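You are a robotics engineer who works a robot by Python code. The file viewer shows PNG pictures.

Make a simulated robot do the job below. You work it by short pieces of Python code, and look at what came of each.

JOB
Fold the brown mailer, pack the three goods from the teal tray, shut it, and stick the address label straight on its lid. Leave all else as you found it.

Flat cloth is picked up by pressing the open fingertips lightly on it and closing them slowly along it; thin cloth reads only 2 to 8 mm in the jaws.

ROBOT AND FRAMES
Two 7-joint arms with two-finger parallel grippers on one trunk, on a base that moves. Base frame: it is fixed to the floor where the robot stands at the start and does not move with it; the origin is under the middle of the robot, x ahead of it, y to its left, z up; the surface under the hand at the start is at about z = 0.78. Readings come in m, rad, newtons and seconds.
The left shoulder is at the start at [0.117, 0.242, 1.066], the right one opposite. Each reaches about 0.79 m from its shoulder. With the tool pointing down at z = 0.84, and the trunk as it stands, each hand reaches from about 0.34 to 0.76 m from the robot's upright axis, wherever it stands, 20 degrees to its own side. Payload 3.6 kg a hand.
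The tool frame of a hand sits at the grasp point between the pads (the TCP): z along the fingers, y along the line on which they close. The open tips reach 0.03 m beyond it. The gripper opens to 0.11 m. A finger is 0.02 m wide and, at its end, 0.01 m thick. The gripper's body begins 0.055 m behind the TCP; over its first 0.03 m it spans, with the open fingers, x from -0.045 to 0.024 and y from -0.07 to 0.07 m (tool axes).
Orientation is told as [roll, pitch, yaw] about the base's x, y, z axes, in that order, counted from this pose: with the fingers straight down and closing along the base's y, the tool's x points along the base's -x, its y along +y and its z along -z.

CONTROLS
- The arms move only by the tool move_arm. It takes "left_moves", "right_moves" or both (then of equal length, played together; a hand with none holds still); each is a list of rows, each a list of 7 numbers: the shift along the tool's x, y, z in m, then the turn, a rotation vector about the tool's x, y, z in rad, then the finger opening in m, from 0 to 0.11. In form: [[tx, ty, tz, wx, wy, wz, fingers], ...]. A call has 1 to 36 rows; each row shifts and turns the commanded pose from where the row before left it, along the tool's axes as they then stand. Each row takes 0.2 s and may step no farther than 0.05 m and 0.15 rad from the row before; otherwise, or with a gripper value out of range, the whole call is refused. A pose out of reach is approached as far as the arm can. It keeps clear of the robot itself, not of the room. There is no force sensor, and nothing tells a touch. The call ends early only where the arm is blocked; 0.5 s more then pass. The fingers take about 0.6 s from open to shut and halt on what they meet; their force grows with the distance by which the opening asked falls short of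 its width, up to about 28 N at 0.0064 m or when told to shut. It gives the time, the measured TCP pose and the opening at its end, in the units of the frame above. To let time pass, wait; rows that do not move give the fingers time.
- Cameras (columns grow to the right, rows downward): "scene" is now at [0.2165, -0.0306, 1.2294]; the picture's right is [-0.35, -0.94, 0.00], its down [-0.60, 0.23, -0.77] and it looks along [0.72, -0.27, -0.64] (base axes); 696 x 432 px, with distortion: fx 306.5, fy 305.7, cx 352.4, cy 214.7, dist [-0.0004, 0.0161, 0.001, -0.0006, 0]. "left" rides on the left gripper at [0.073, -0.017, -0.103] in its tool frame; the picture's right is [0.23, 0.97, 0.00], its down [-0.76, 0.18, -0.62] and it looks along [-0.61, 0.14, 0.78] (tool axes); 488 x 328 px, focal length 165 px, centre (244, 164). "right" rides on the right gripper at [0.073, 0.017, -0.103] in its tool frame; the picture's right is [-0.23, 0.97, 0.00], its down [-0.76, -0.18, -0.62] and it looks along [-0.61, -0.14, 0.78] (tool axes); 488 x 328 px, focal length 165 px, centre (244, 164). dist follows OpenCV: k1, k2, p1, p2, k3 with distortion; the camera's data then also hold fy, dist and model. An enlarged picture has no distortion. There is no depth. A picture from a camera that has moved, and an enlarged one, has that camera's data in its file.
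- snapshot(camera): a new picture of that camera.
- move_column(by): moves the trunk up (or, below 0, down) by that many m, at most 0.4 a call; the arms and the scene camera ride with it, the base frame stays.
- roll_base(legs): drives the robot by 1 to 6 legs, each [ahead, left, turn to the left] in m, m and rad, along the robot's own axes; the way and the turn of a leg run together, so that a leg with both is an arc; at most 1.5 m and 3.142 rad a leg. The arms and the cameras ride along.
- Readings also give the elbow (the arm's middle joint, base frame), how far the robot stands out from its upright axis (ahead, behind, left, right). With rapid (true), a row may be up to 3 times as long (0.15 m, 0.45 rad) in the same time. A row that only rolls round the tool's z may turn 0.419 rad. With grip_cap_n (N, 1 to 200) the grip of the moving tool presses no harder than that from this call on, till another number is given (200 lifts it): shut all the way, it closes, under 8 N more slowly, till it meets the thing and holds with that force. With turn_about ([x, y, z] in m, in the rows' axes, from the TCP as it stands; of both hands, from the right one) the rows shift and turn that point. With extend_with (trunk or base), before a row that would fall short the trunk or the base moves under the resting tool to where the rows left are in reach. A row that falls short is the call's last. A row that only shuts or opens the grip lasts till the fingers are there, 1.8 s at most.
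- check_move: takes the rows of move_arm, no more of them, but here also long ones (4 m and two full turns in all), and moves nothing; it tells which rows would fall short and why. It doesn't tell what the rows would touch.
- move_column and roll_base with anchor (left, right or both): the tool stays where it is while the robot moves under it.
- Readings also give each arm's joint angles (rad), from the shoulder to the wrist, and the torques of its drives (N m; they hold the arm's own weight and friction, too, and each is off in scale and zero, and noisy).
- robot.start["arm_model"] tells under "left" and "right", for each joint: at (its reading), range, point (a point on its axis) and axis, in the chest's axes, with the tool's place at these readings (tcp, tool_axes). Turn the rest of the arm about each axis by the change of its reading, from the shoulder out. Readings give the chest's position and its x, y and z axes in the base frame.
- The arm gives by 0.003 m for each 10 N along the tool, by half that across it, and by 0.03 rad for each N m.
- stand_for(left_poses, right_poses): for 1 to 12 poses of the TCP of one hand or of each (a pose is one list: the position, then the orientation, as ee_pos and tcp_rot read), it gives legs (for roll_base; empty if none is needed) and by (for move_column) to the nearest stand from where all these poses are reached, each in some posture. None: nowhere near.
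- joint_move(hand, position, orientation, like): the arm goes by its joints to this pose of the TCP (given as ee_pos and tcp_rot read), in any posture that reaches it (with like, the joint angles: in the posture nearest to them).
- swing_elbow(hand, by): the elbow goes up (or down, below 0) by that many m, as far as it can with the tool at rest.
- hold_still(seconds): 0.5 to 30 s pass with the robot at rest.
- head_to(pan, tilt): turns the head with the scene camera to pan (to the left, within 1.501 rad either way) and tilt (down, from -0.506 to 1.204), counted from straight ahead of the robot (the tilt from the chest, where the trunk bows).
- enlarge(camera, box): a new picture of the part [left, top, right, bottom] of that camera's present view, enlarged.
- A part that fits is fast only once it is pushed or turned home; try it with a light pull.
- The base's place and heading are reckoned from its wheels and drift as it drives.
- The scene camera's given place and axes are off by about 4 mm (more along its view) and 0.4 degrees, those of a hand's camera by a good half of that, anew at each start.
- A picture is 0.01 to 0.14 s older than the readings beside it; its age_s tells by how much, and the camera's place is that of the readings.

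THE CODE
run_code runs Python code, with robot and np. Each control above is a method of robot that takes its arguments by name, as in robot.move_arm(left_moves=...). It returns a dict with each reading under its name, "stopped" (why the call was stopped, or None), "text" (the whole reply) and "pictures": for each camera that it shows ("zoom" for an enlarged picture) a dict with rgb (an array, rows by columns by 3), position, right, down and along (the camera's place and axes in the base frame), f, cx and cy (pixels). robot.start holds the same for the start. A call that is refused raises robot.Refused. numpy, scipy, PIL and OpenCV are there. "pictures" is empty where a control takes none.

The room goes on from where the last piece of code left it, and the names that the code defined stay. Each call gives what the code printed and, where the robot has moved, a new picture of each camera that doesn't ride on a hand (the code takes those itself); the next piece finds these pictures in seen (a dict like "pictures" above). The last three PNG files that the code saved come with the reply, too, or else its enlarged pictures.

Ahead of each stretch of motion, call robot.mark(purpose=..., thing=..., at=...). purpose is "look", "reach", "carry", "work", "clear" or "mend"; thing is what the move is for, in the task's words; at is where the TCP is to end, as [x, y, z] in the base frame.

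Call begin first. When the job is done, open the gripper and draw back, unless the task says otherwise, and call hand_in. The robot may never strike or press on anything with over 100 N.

Request:
begin()

```text
The code runs in /workdir/runs/start0.
time_s: 0.0
left_ee_pos: [0.4712, 0.0674, 1.0947]
left_tcp_rot: [-0.002, 0.0, 0.002]
left_gripper_width: 0.1099
left_joint angles: [2.501, 0.382, -1.702, 1.648, 2.859, -2.025, 1.925]
left_joint torques: [13.38, 0.69, 6.01, -3.9, 0.0, 0.03, 0.0]
left_elbow: [0.3576, 0.3306, 1.2458]
right_ee_pos: [0.436, -0.2457, 1.0181]
right_tcp_rot: [0.0, 0.002, 0.001]
right_gripper_width: 0.1099
right_joint angles: [2.225, 1.0, -1.52, 2.103, -1.993, 2.227, -2.787]
right_joint torques: [11.32, -1.47, 6.31, -1.27, -0.07, -0.06, 0.05]
right_elbow: [0.2932, -0.4875, 1.138]
trunk travel left (down, up): [-0.184, 0.579]
robot x, y, heading: [-0.001, 0.001, -0.002]
stands out: [0.526, 0.27, 0.395, 0.552]
chest position: [0.0992, 0.0001, 1.0709]
chest axes: [[0.9626, 0.0, -0.271], [0.0, 1.0, 0.0001], [0.271, -0.0001, 0.9626]]
head pan, tilt: [-0.361, 0.698]
at 0 s; pictures: scene
```

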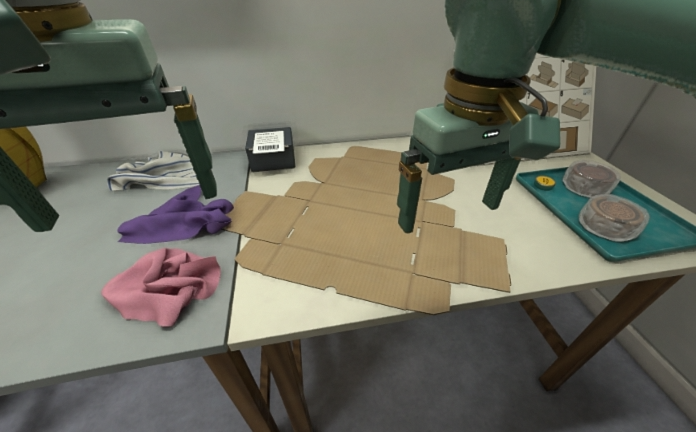

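```python
import numpy as np, json
from PIL import Image
s=robot.start
print(s.keys())
print(s['arm_model'])
for k,v in s['pictures']['scene'].items():
    if k!='rgb': print(k,v)
def save(p,name,scale=1):
    im=Image.fromarray(p['rgb'])
    if scale!=1: im=im.resize((int(im.width*scale),int(im.height*scale)),Image.LANCZOS)
    im.save(name)
r=robot.enlarge(camera='scene',box=[200,110,540,330]); save(r['pictures']['zoom'],'a.png'); print(r['pictures']['zoom']['rgb'].shape)
r=robot.snapshot(camera='left'); save(r['pictures']['left'],'b.png',2)
r=robot.snapshot(camera='right'); save(r['pictures']['right'],'c.png',2)
```

```text
dict_keys(['stopped', 'text', 'time_s', 'left_ee_pos', 'left_tcp_rot', 'left_gripper_width', 'left_joint angles', 'left_joint torques', 'left_elbow', 'right_ee_pos', 'right_tcp_rot', 'right_gripper_width', 'right_joint angles', 'right_joint torques', 'right_elbow', 'trunk travel left (down, up)', 'robot x, y, heading', 'stands out', 'chest position', 'chest axes', 'head pan, tilt', 'pictures', 'arm_model'])
{'left': {'at': [2.50071, 0.3824, -1.70152, 1.64689, 2.8592, -2.02511, 1.92492], 'range': [[-1.15192, 2.96706], [-0.40143, 2.56563], [-2.56563, 2.56563], [0.03491, 2.51327], [-2.86234, 2.86234], [-2.86234, 2.86234], [-3.00197, 3.00197]], 'point': [[0.0193, 0.1738, 0.0001], [0.0193, 0.2418, 0.0001], [0.0711, 0.2767, 0.0697], [0.2017, 0.3314, 0.2386], [0.2445, 0.2531, 0.2756], [0.2998, 0.0679, 0.3073], [0.3148, 0.0679, 0.2544]], 'axis': [[0.0, -1.0, 0.0001], [-0.8019, 0.0001, 0.5974], [-0.5543, -0.3732, -0.744], [0.7661, 0.1208, -0.6313], [-0.2824, 0.9456, -0.1618], [-0.9177, 0.2996, 0.261], [-0.2711, 0.0003, 0.9625]], 'slides': [False, False, False, False, False, False, False], 'tcp': [0.3514, 0.0679, 0.1244], 'tool_axes': [[-0.9625, -0.001, -0.2711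], [-0.0009, 1.0, -0.0006], [0.2711, -0.0003, -0.9625]]}, 'right': {'at': [2.22477, 0.99972, -1.51931, 2.10382, -1.99282, 2.22756, -2.78642], 'range': [[-1.15192, 2.96706], [-0.40143, 2.56563], [-2.56563, 2.56563], [0.03491, 2.51327], [-2.86234, 2.86234], [-2.86234, 2.86234], [-3.00197, 3.00197]], 'point': [[0.0192, -0.1736, 0.0001], [0.0192, -0.2416, 0.0002], [0.0594, -0.3203, 0.031], [0.1716, -0.4883, 0.119], [0.2221, -0.4192, 0.1638], [0.2866, -0.2444, 0.2242], [0.3015, -0.2444, 0.1713]], 'axis': [[0.0, -1.0, 0.0001], [0.6088, -0.0001, -0.7933], [0.4289, -0.8413, 0.3292], [-0.6423, -0.0277, 0.7659], [0.3293, 0.8925, 0.3084], [-0.1543, 0.8119, -0.563], [0.2709, 0.0, -0.9626]], 'slides': [False, False, False, False, False, False, False], 'tcp': [0.3381, -0.2444, 0.0413], 'tool_axes': [[-0.9626, 0.0001, -0.2709], [0.0001, 1.0, 0.0], [0.2709, 0.0, -0.9626]]}}
position [ 0.2165 -0.0306  1.2294]
right [-3.536e-01 -9.354e-01  1.000e-04]
down [-0.6022  0.2275 -0.7652]
along [ 0.7158 -0.2707 -0.6438]
f 306.5
cx 352.4
cy 214.7
fy 305.7
dist [-0.0004  0.0161  0.001  -0.0006  0.    ]
model radial
age_s 0.036
(434, 696, 3)
at 0 s; pictures: a.png, b.png, c.png
```

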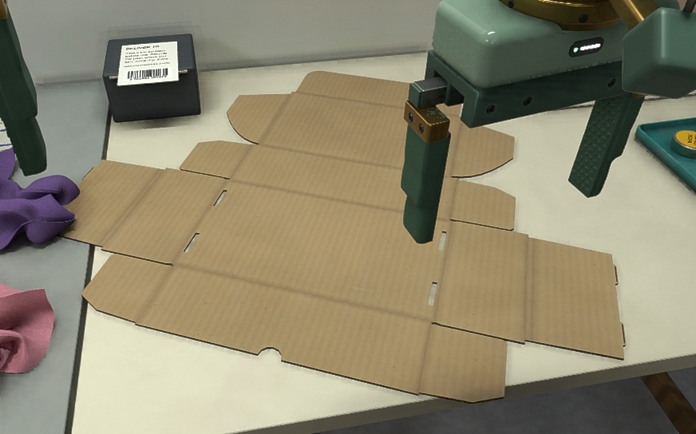

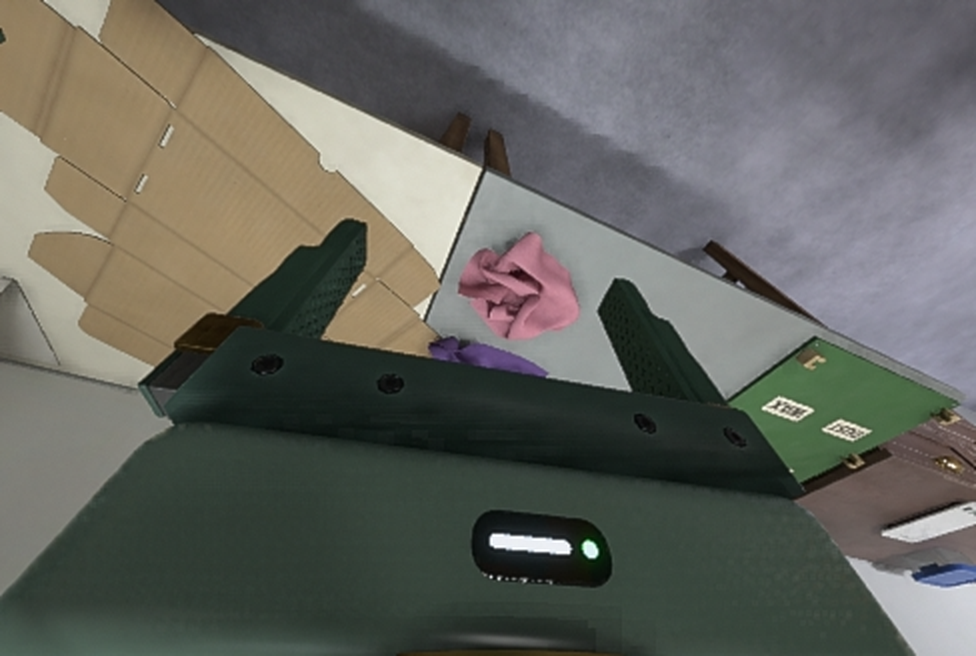

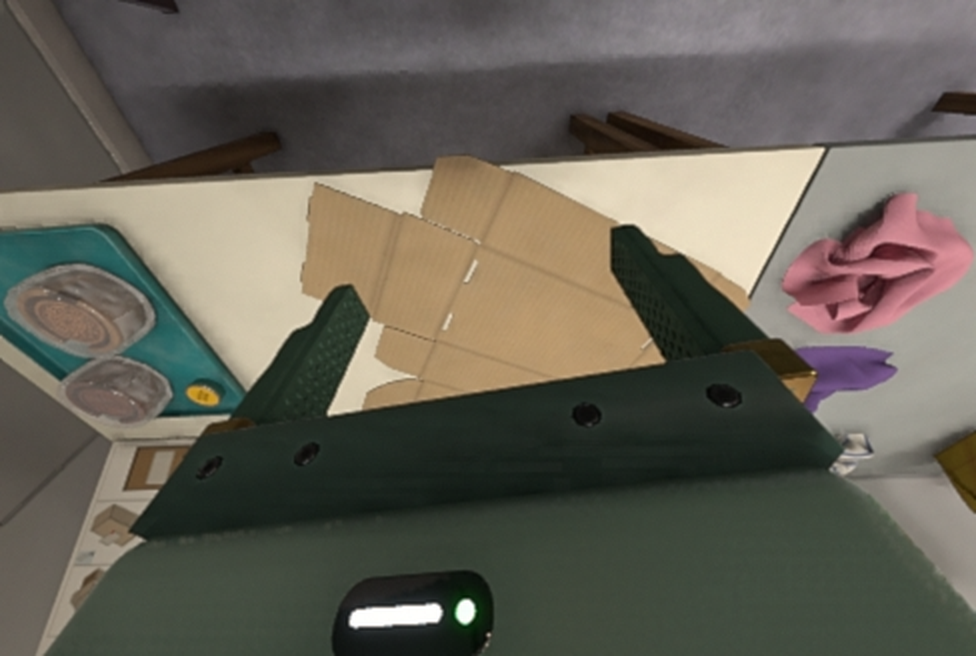

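```python
r=robot.enlarge(camera='scene',box=[500,40,620,170]); save(r['pictures']['zoom'],'a.png',1.5)
r=robot.enlarge(camera='scene',box=[225,110,320,185]); save(r['pictures']['zoom'],'b.png',1.5)
r=robot.enlarge(camera='scene',box=[500,145,696,275]); save(r['pictures']['zoom'],'c.png',1.5)
```

```text
at 0 s; pictures: a.png, b.png, c.png
```

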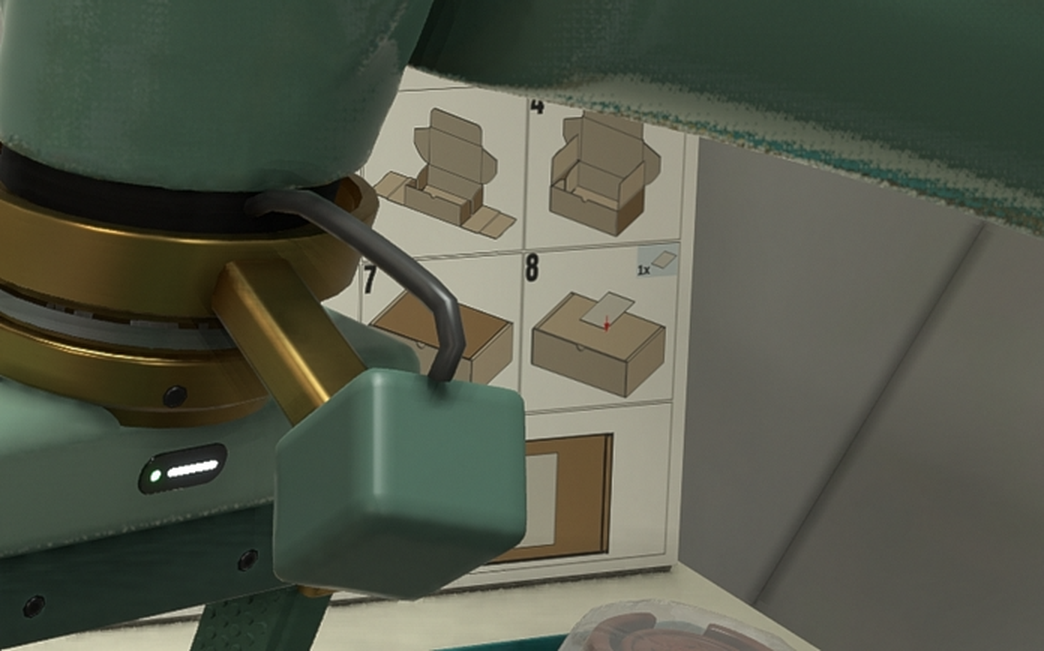

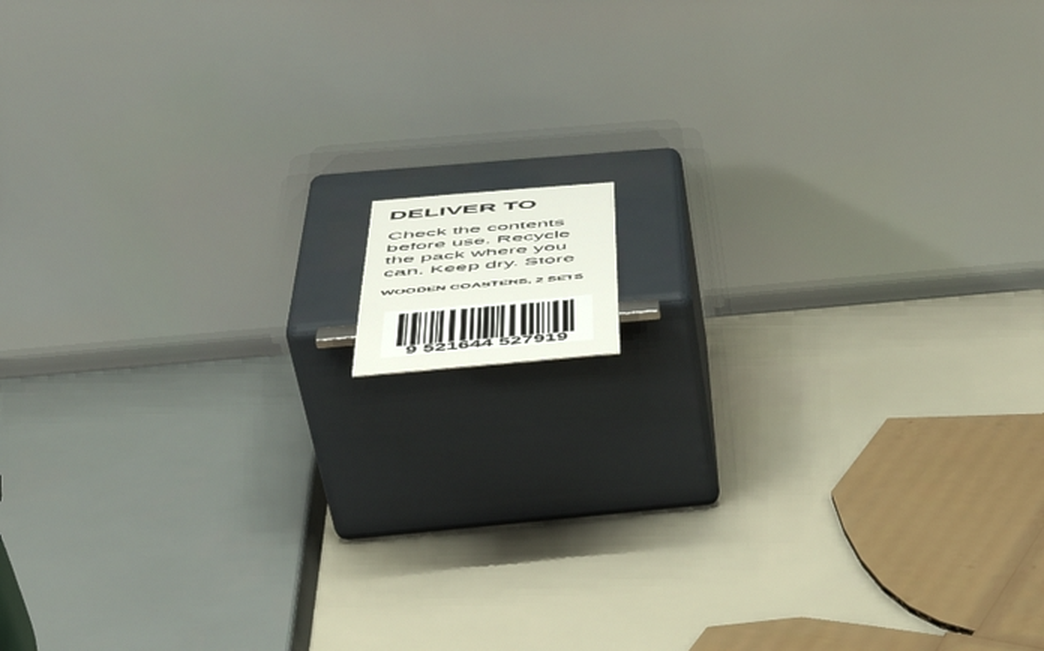

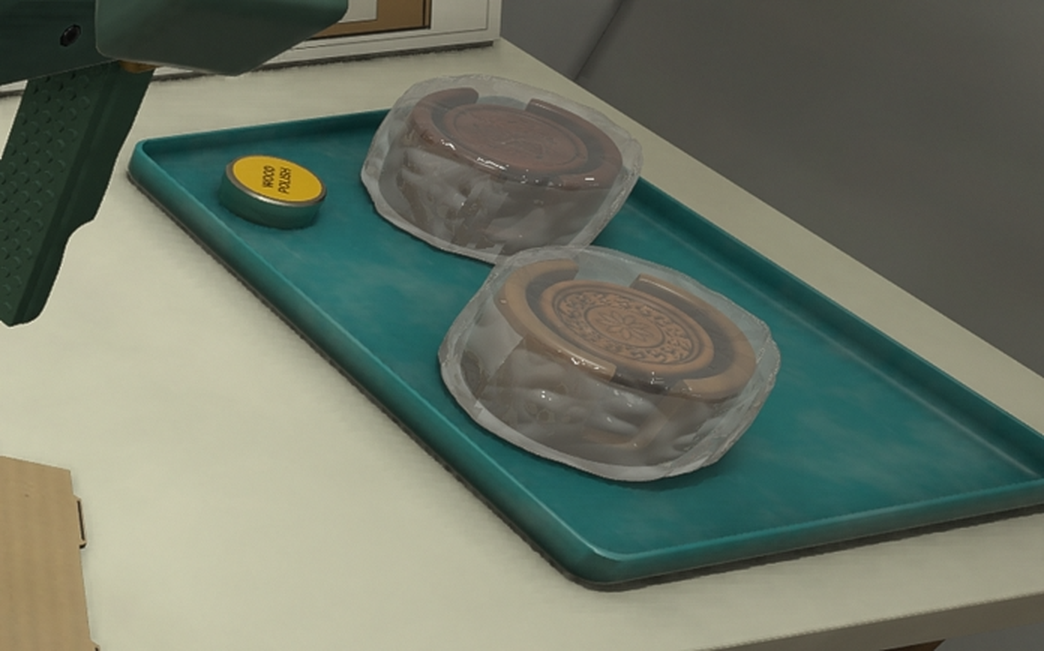

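```python
import cv2
from scipy.spatial.transform import Rotation as Rot
def proj(p,P):
    P=np.asarray(P,float); d=P-np.array(p['position'])
    x=d@np.array(p['right']); y=d@np.array(p['down']); z=d@np.array(p['along'])
    x=x/z;y=y/z
    if 'dist' in p and p['dist'] is not None:
        k1,k2,p1,p2,k3=p['dist']; r2=x*x+y*y
        rad=1+k1*r2+k2*r2**2+k3*r2**3
        x,y=x*rad+2*p1*x*y+p2*(r2+2*x*x), y*rad+p1*(r2+2*y*y)+2*p2*x*y
    u=p['f']*x+p['cx']; v=p.get('fy',p['f'])*y+p['cy']
    u=np.where(z>0,u,-1e4)
    return np.stack([u,v],-1)
def ray(p,u,v):
    x=(u-p['cx'])/p['f']; y=(v-p['cy'])/p.get('fy',p['f'])
    if 'dist' in p and p['dist'] is not None:
        K=np.array([[p['f'],0,p['cx']],[0,p.get('fy',p['f']),p['cy']],[0,0,1]])
        x,y=cv2.undistortPoints(np.array([[[u,v]]],float),K,np.array(p['dist'],float))[0,0]
    d=x*np.array(p['right'])+y*np.array(p['down'])+np.array(p['along'])
    return np.array(p['position'],float),d/np.linalg.norm(d)
def hit(p,u,v,z):
    o,d=ray(p,u,v); return o+d*(z-o[2])/d[2]
def tri(*obs):
    A=np.zeros((3,3));b=np.zeros(3)
    for p,u,v in obs:
        o,d=ray(p,u,v); M=np.eye(3)-np.outer(d,d); A+=M;b+=M@o
    X=np.linalg.solve(A,b)
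    return X,[np.round(proj(p,X)-[u,v],1) for p,u,v in obs]
def ortho(p,z,xr,yr,res=0.001,grid=0.05,name=None):
    xs=np.arange(xr[1],xr[0],-res); ys=np.arange(yr[1],yr[0],-res)
    X,Y=np.meshgrid(xs,ys,indexing='ij')
    uv=proj(p,np.stack([X,Y,np.full_like(X,z)],-1)).astype(np.float32)
    im=cv2.remap(p['rgb'],uv[...,0],uv[...,1],cv2.INTER_CUBIC)
    if grid:
        im2=im.copy()
        for x in np.arange(np.ceil(xr[0]/grid)*grid,xr[1],grid):
            r=int(round((xr[1]-x)/res)); cv2.line(im2,(0,r),(im.shape[1],r),(0,0,255),1); cv2.putText(im,'%.2f'%x,(2,r-2),0,0.4,(255,0,0),1);cv2.putText(im2,'%.2f'%x,(2,r-2),0,0.4,(255,0,0),1)
        for y in np.arange(np.ceil(yr[0]/grid)*grid,yr[1],grid):
            c=int(round((yr[1]-y)/res)); cv2.line(im2,(c,0),(c,im.shape[0]),(0,0,255),1); cv2.putText(im,'%.2f'%y,(c+2,12),0,0.4,(255,0,0),1);cv2.putText(im2,'%.2f'%y,(c+2,12),0,0.4,(255,0,0),1)
        im=cv2.addWeighted(im,0.75,im2,0.25,0)
    if name: Image.fromarray(im).save(name)
    return im
S0=robot.snapshot(camera='scene')['pictures']['scene']
Z0=robot.enlarge(camera='scene',box=[200,110,540,330])['pictures']['zoom']
L0=robot.snapshot(camera='left')['pictures']['left']
R0=robot.snapshot(camera='right')['pictures']['right']
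print({k:v for k,v in Z0.items() if k!='rgb'})
print({k:v for k,v in R0.items() if k!='rgb'})
ortho(S0,0.78,(0.25,1.05),(-0.95,0.25),name='a.png')
ortho(R0,0.78,(0.25,1.05),(-0.95,0.25),name='b.png')
ortho(L0,0.78,(0.25,1.05),(-0.95,0.25),name='c.png');
```

```text
{'position': array([ 0.2165, -0.0306,  1.2294]), 'right': array([-3.536e-01, -9.354e-01,  1.000e-04]), 'down': array([-0.6022,  0.2275, -0.7652]), 'along': array([ 0.7158, -0.2707, -0.6438]), 'f': 603.6, 'cx': 313.2, 'cy': 206.8, 'age_s': 0.036}
{'position': array([ 0.361 , -0.2277,  1.1198]), 'right': array([ 2.266e-01,  9.740e-01, -2.000e-04]), 'down': array([ 0.7623, -0.1773,  0.6225]), 'along': array([ 0.6062, -0.1412, -0.7827]), 'f': 165.0, 'cx': 244.0, 'cy': 164.0, 'age_s': 0.05}
at 0 s; pictures: a.png, b.png, c.png
```

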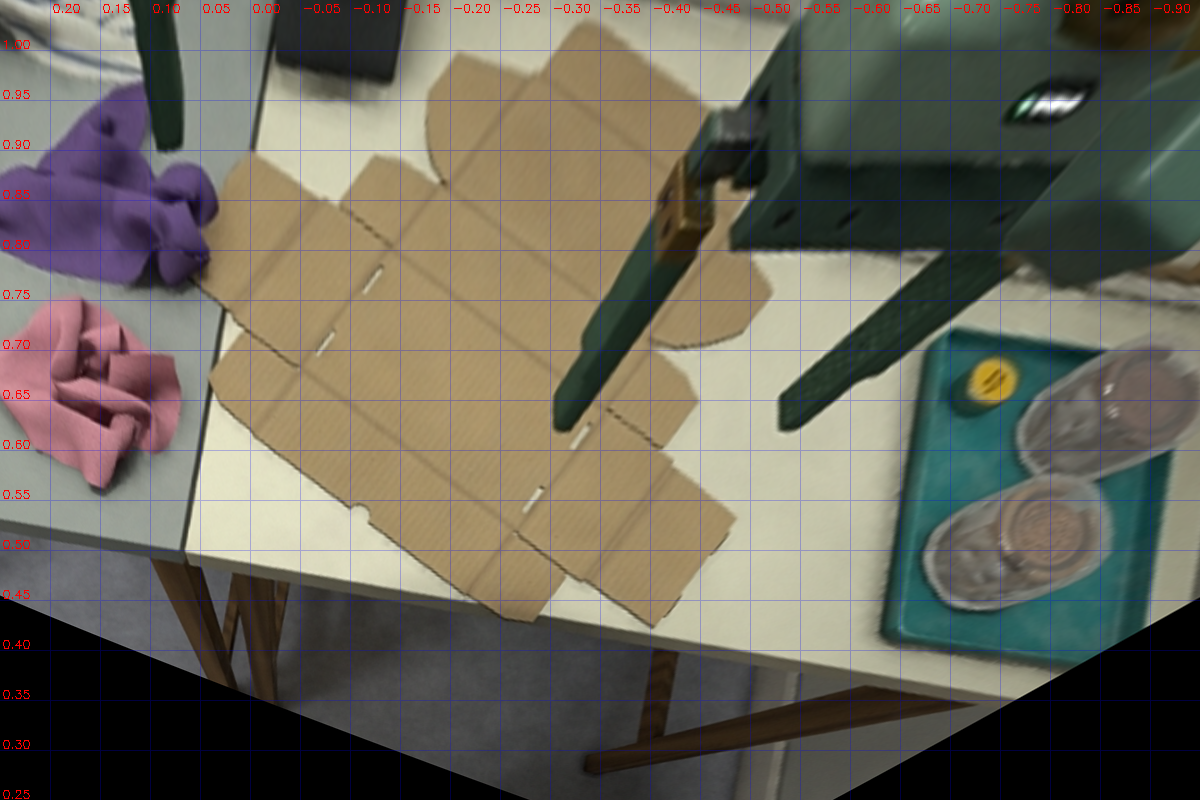

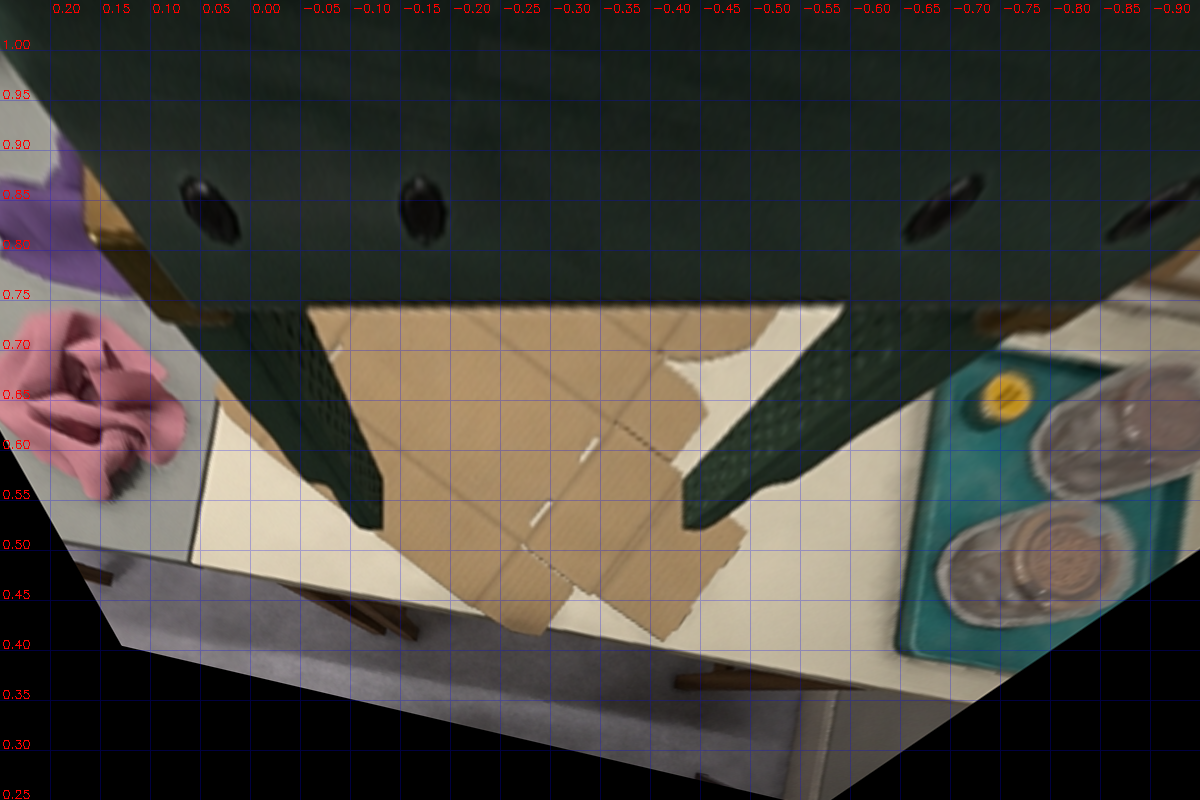

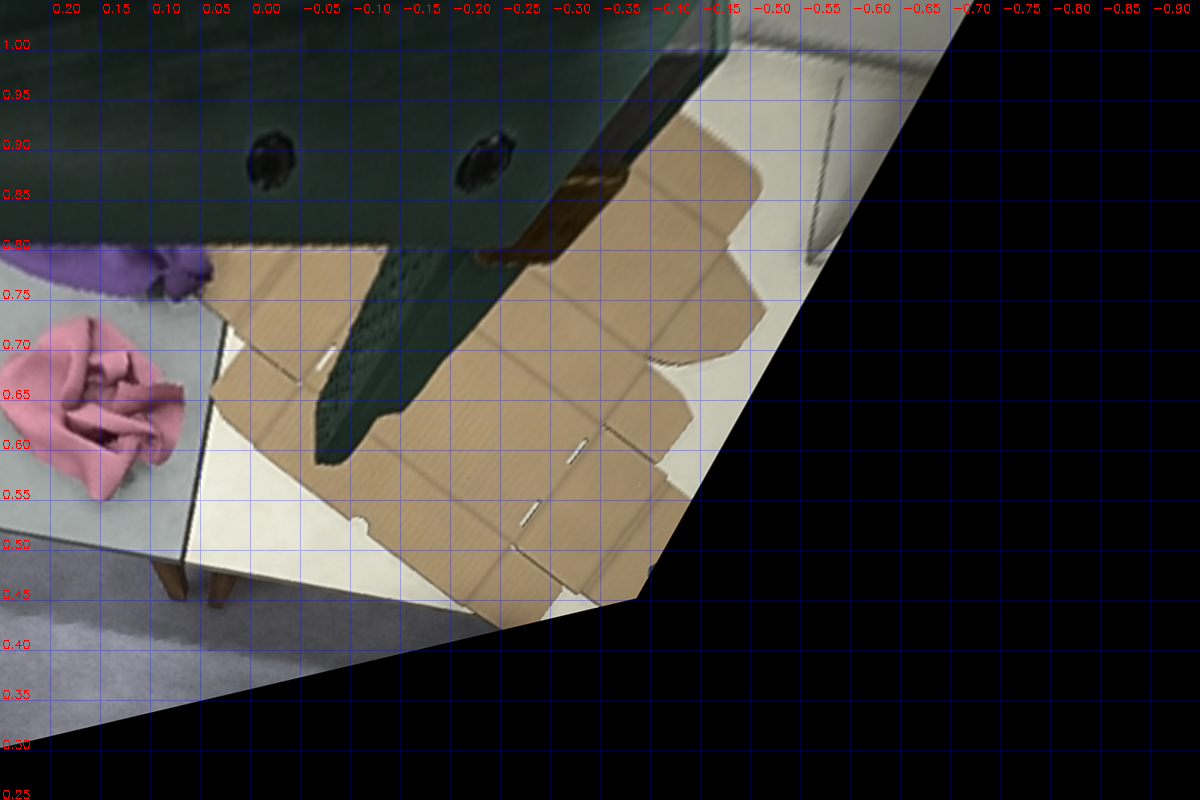

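```python
def zoom(cam,box,name=None,scale=1.5):
    p=robot.enlarge(camera=cam,box=[int(b) for b in box])['pictures']['zoom']
    if name: save(p,name,scale)
    return p
ZA=zoom('scene',[210,170,326,280],'a.png')
ZB=zoom('scene',[400,210,530,320],'b.png')
ZC=zoom('scene',[290,135,470,230],'c.png')
```

```text
at 0 s; pictures: a.png, b.png, c.png
```

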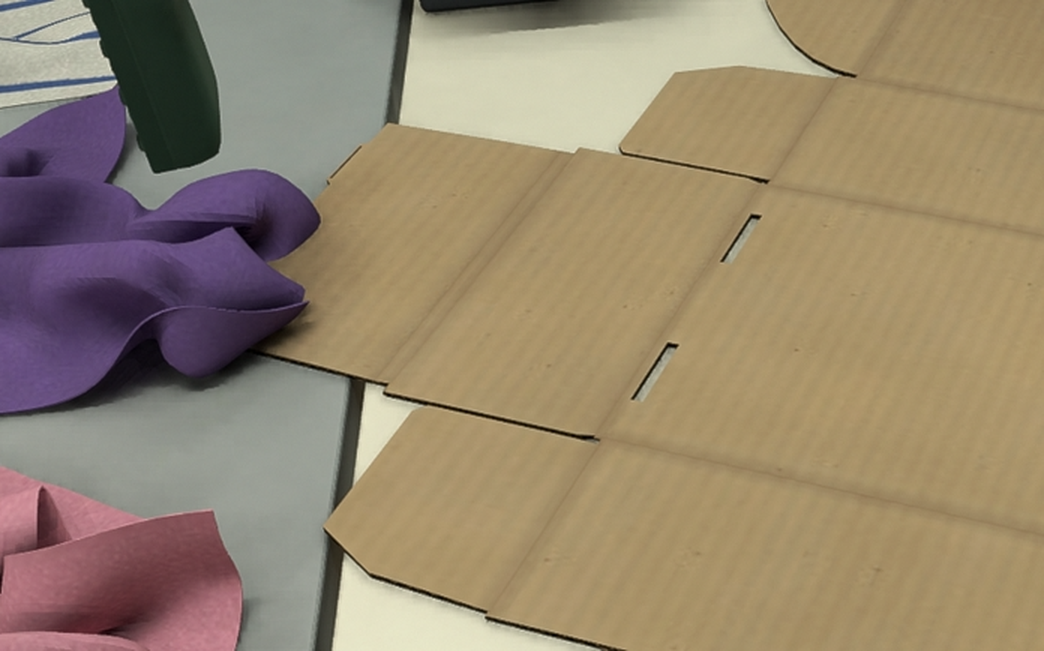

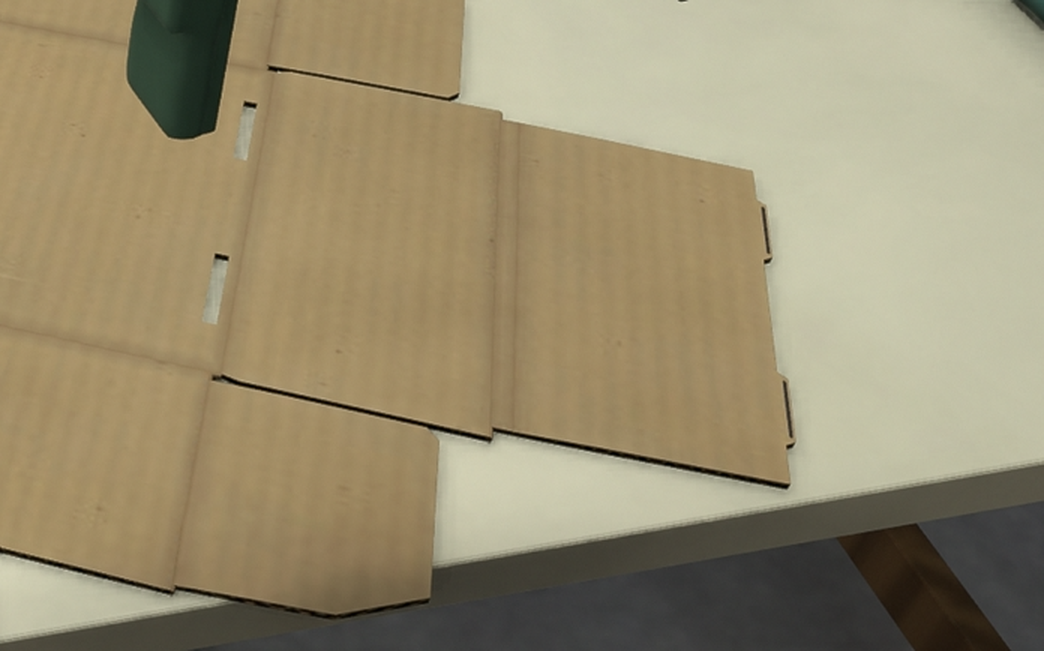

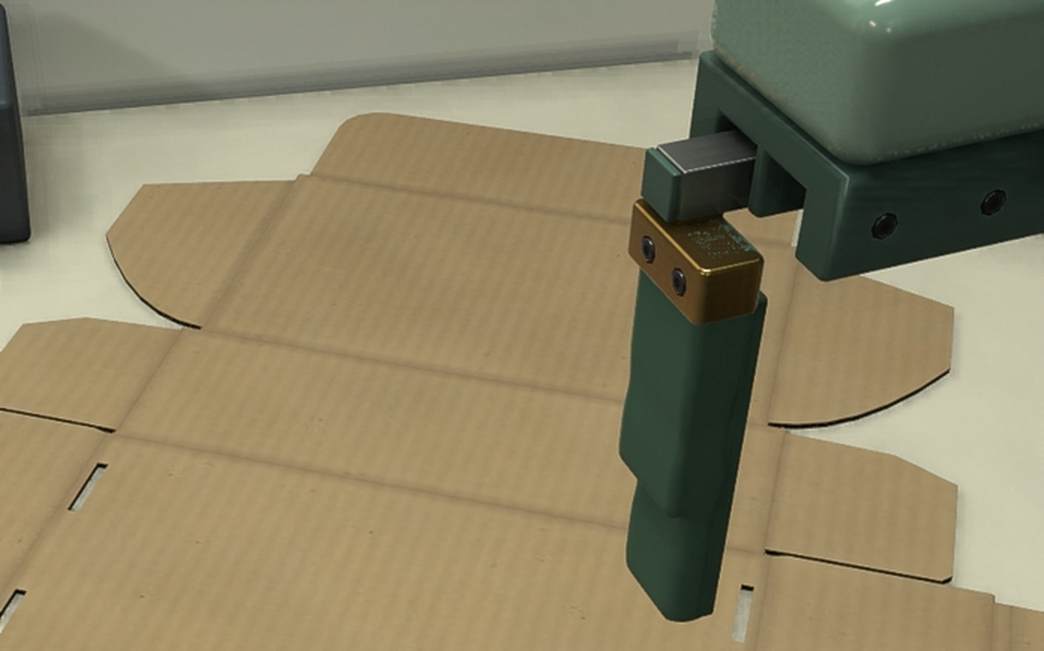

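```python
def hires(cam,k=3,box=None):
    """mosaic of enlarged tiles -> one pinhole picture with k times the focal length"""
    base=robot.snapshot(camera=cam)['pictures'][cam]
    H,W=base['rgb'].shape[:2]
    if box is None: box=[0,0,W,H]
    tw,th=W/k,H/k
    nx=int(np.ceil((box[2]-box[0])/(tw*0.92))); ny=int(np.ceil((box[3]-box[1])/(th*0.92)))
    F=base['f']*k
    ox,oy=(base['cx']-box[0])*k,(base['cy']-box[1])*k
    out=np.zeros((int((box[3]-box[1])*k),int((box[2]-box[0])*k),3),np.uint8)
    for j in range(ny):
        for i in range(nx):
            x0=box[0]+(0 if nx==1 else i*(box[2]-box[0]-tw)/(nx-1)); y0=box[1]+(0 if ny==1 else j*(box[3]-box[1]-th)/(ny-1))
            x0=min(max(x0,0),W-tw); y0=min(max(y0,0),H-th)
            p=zoom(cam,[x0,y0,x0+tw,y0+th])
            s=F/p['f']
            M=np.array([[s,0,ox-s*p['cx']],[0,s,oy-s*p['cy']]])
            w=cv2.warpAffine(p['rgb'],M,(out.shape[1],out.shape[0]),flags=cv2.INTER_CUBIC)
            m=cv2.warpAffine(np.full(p['rgb'].shape[:2],255,np.uint8),M,(out.shape[1],out.shape[0]))
            m=cv2.erode(m,np.ones((3,3),np.uint8))>250
            out[m]=w[m]
    return dict(rgb=out,position=p['position'],right=p['right'],down=p['down'],along=p['along'],f=F,cx=ox,cy=oy)
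import time
t=time.time()
HS0=hires('scene',4,[180,110,696,340]); HR0=hires('right',4,[0,50,420,230]); HL0=hires('left',4,[0,0,260,200])
print(time.time()-t, robot.snapshot(camera='scene')['time_s'])
ortho(HS0,0.783,(0.38,1.06),(-0.58,0.12),res=0.0006,name='a.png')
ortho(HR0,0.783,(0.38,1.06),(-0.58,0.12),res=0.0006,name='b.png')
ortho(HL0,0.783,(0.38,1.06),(-0.58,0.12),res=0.0006,name='c.png');
```

```text
Traceback (most recent call last):
  File "code5", line 27, in <module>
    print(time.time()-t, robot.snapshot(camera='scene')['time_s'])
                         ~~~~~~~~~~~~~~~~~~~~~~~~~~~~~~^^^^^^^^^^
KeyError: 'time_s'
at 0 s; pictures: 048_zoom.png, 049_zoom.png, 050_zoom.png
```

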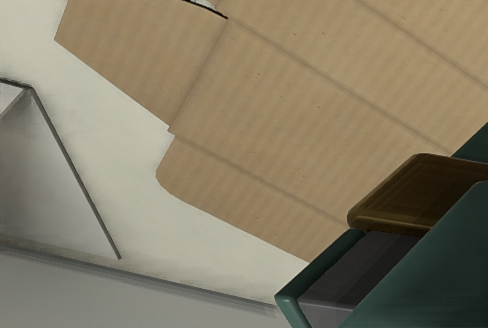

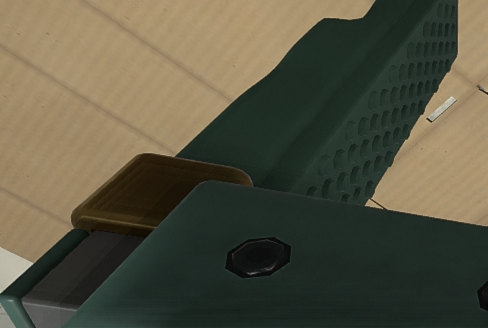

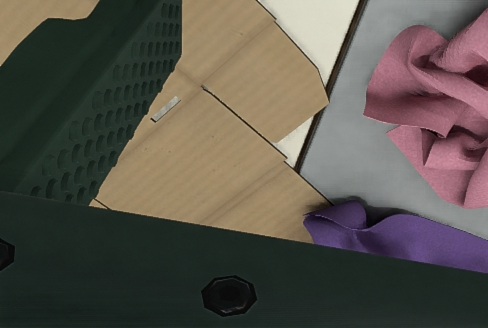

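```python
ortho(HS0,0.783,(0.38,1.06),(-0.58,0.12),res=0.0006,name='a.png')
ortho(HR0,0.783,(0.38,1.06),(-0.58,0.12),res=0.0006,name='b.png')
ortho(HL0,0.783,(0.38,1.06),(-0.58,0.12),res=0.0006,name='c.png');
```

```text
at 0 s; pictures: a.png, b.png, c.png
```

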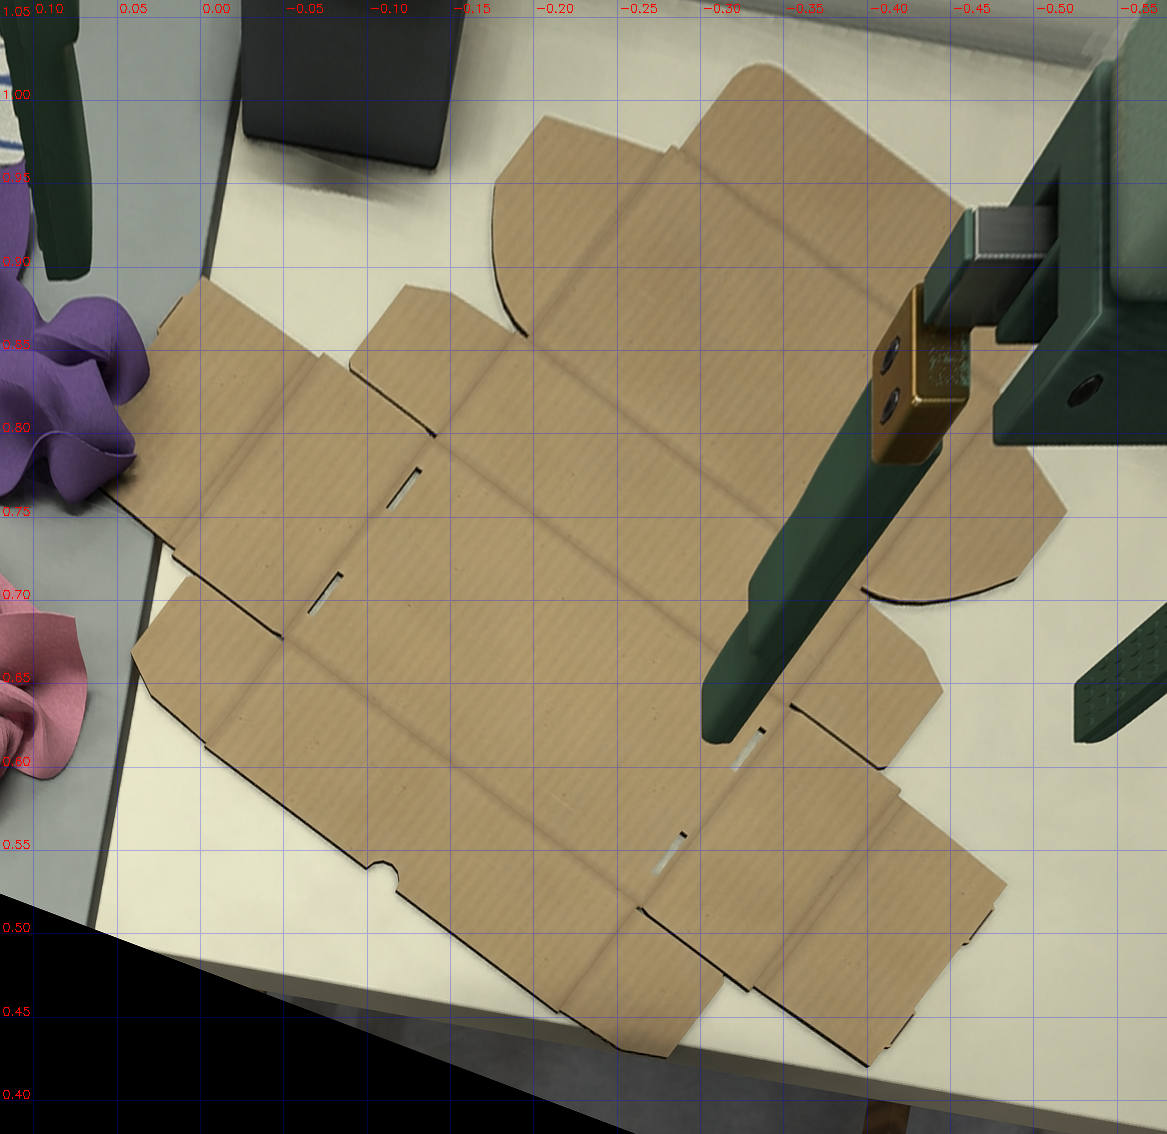

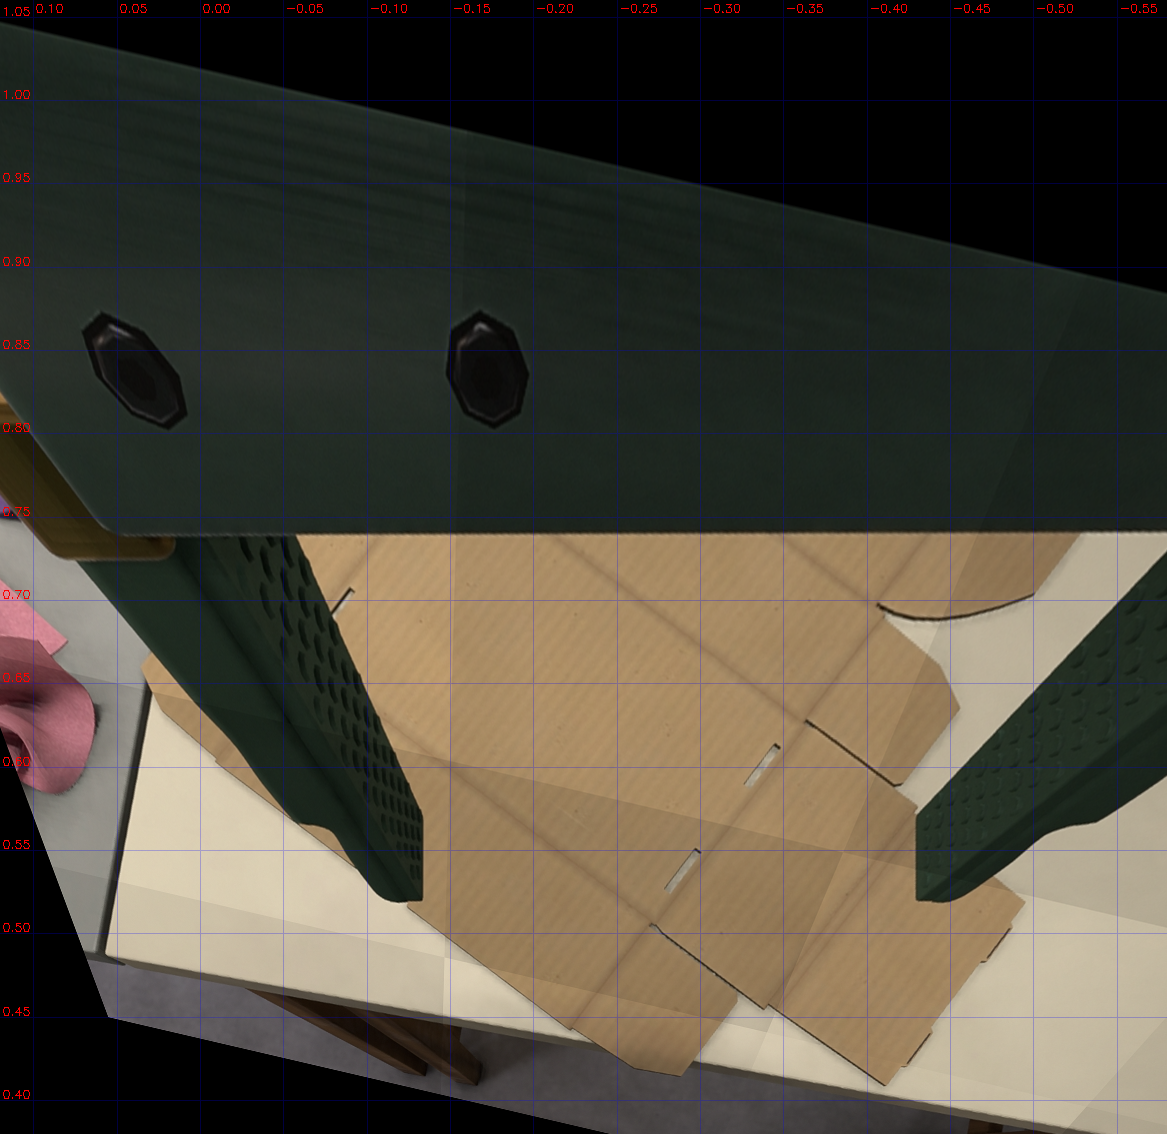

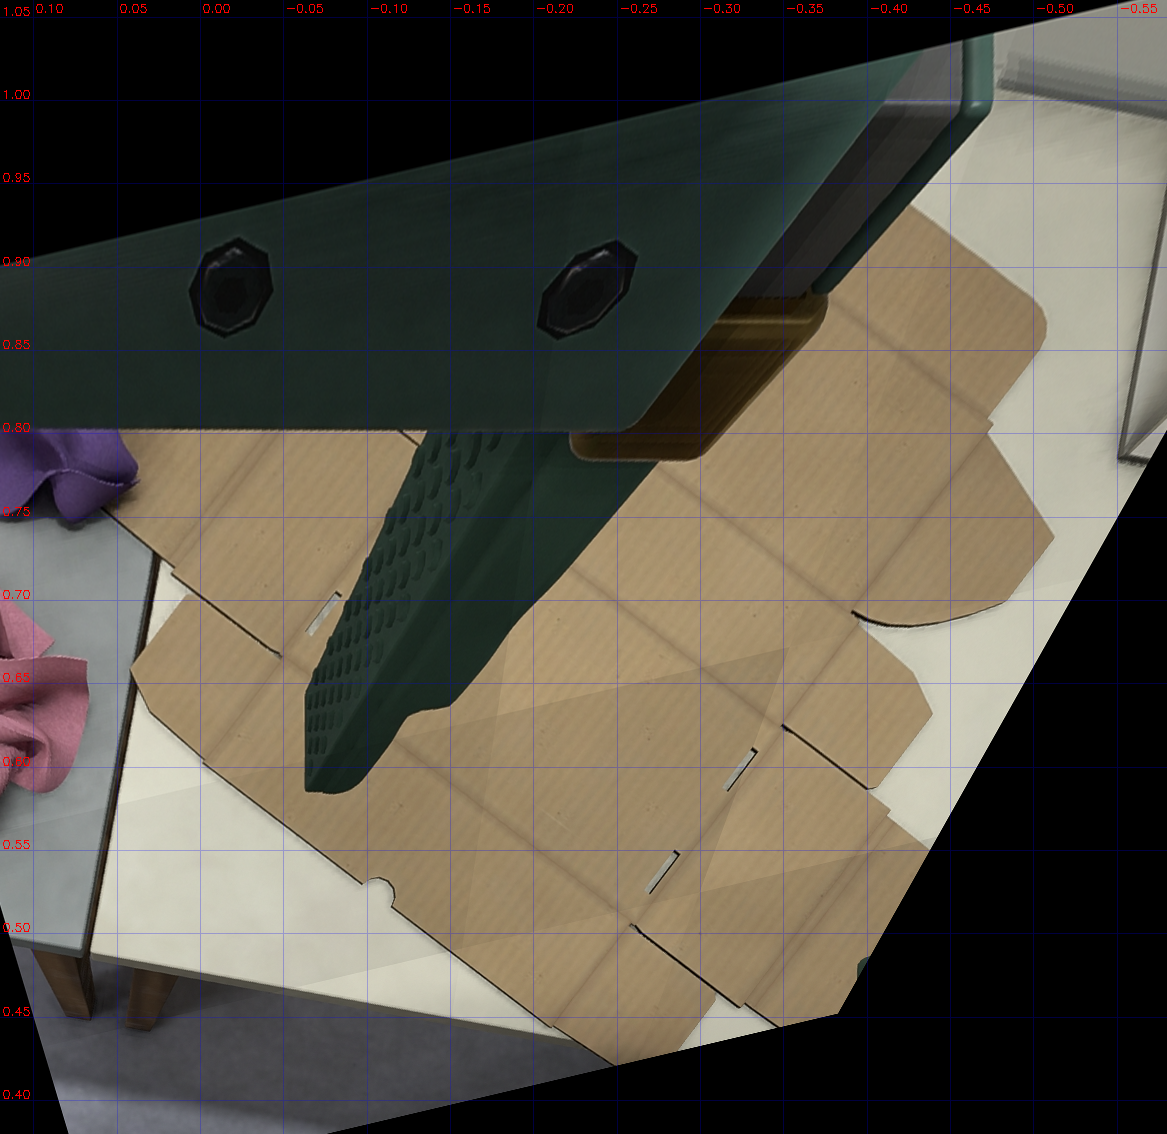

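```python
R0m=np.diag([-1.,1.,-1.])
def rpy2R(rpy): return Rot.from_euler('xyz',rpy).as_matrix()@R0m
def R2rpy(R): return Rot.from_matrix(R@R0m.T).as_euler('xyz')
ST=dict(robot.start)
def pose(h,st=None):
    st=st or ST
    return np.array(st[h+'_ee_pos'],float),rpy2R(st[h+'_tcp_rot'])
def tips(h,st=None):
    st=st or ST
    p,R=pose(h,st); w=st[h+'_gripper_width']/2
    out={}
    for sy in(1,-1):
        for sx in (1,-1):
            out[(sx,sy,0)]=p+R@[0.01*sx,sy*w,0.03]
            out[(sx,sy,1)]=p+R@[0.01*sx,sy*(w+0.01),0.03]
    return out
def draw(p,pts,s=1,col=(255,0,0),r=2,im=None):
    if im is None: im=cv2.resize(p['rgb'],None,fx=s,fy=s,interpolation=cv2.INTER_CUBIC) if s!=1 else p['rgb'].copy()
    for X in pts:
        u,v=proj(p,X); 
        if abs(u)<1e4 and abs(v)<1e4: cv2.circle(im,(int(round((u+0.0)*s)),int(round((v+0.0)*s))),r,col,-1)
    return im
def tile(ims,name,cols=2):
    h=max(i.shape[0] for i in ims); w=max(i.shape[1] for i in ims)
    rows=int(np.ceil(len(ims)/cols)); out=np.zeros((rows*h,cols*w,3),np.uint8)
    for k,i in enumerate(ims): out[(k//cols)*h:(k//cols)*h+i.shape[0],(k%cols)*w:(k%cols)*w+i.shape[1]]=i
    Image.fromarray(out).save(name)
def zoom_at(cam,X,k=6,base=None):
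    base=base or robot.snapshot(camera=cam)['pictures'][cam]
    H,W=base['rgb'].shape[:2]; u,v=proj(base,X); w,h=W/k,H/k
    x0=min(max(u-w/2,0),W-w); y0=min(max(v-h/2,0),H-h)
    return zoom(cam,[x0,y0,x0+w,y0+h])
FT={}
ims=[]
for h in ('left','right'):
    T=tips(h)
    for sy in (1,-1):
        p=zoom_at('scene',T[(1,sy,0)]+[0,0,0.015]); FT[('scene',h,sy)]=p
        ims.append(draw(p,T.values()))
tile(ims,'a.png')
ims=[]
for h in ('left','right'):
    T=tips(h)
    for sy in (1,-1):
        p=zoom_at(h,T[(1,sy,0)]+[0,0,0.01]); FT[(h,h,sy)]=p
        ims.append(draw(p,T.values(),s=1.4))
tile(ims,'b.png')
print(np.array(ST['left_ee_pos']),ST['left_tcp_rot'],ST['right_tcp_rot'])
```

```text
[0.4712 0.0674 1.0947] [-0.002, 0.0, 0.002] [0.0, 0.002, 0.001]
at 0 s; pictures: a.png, b.png
```

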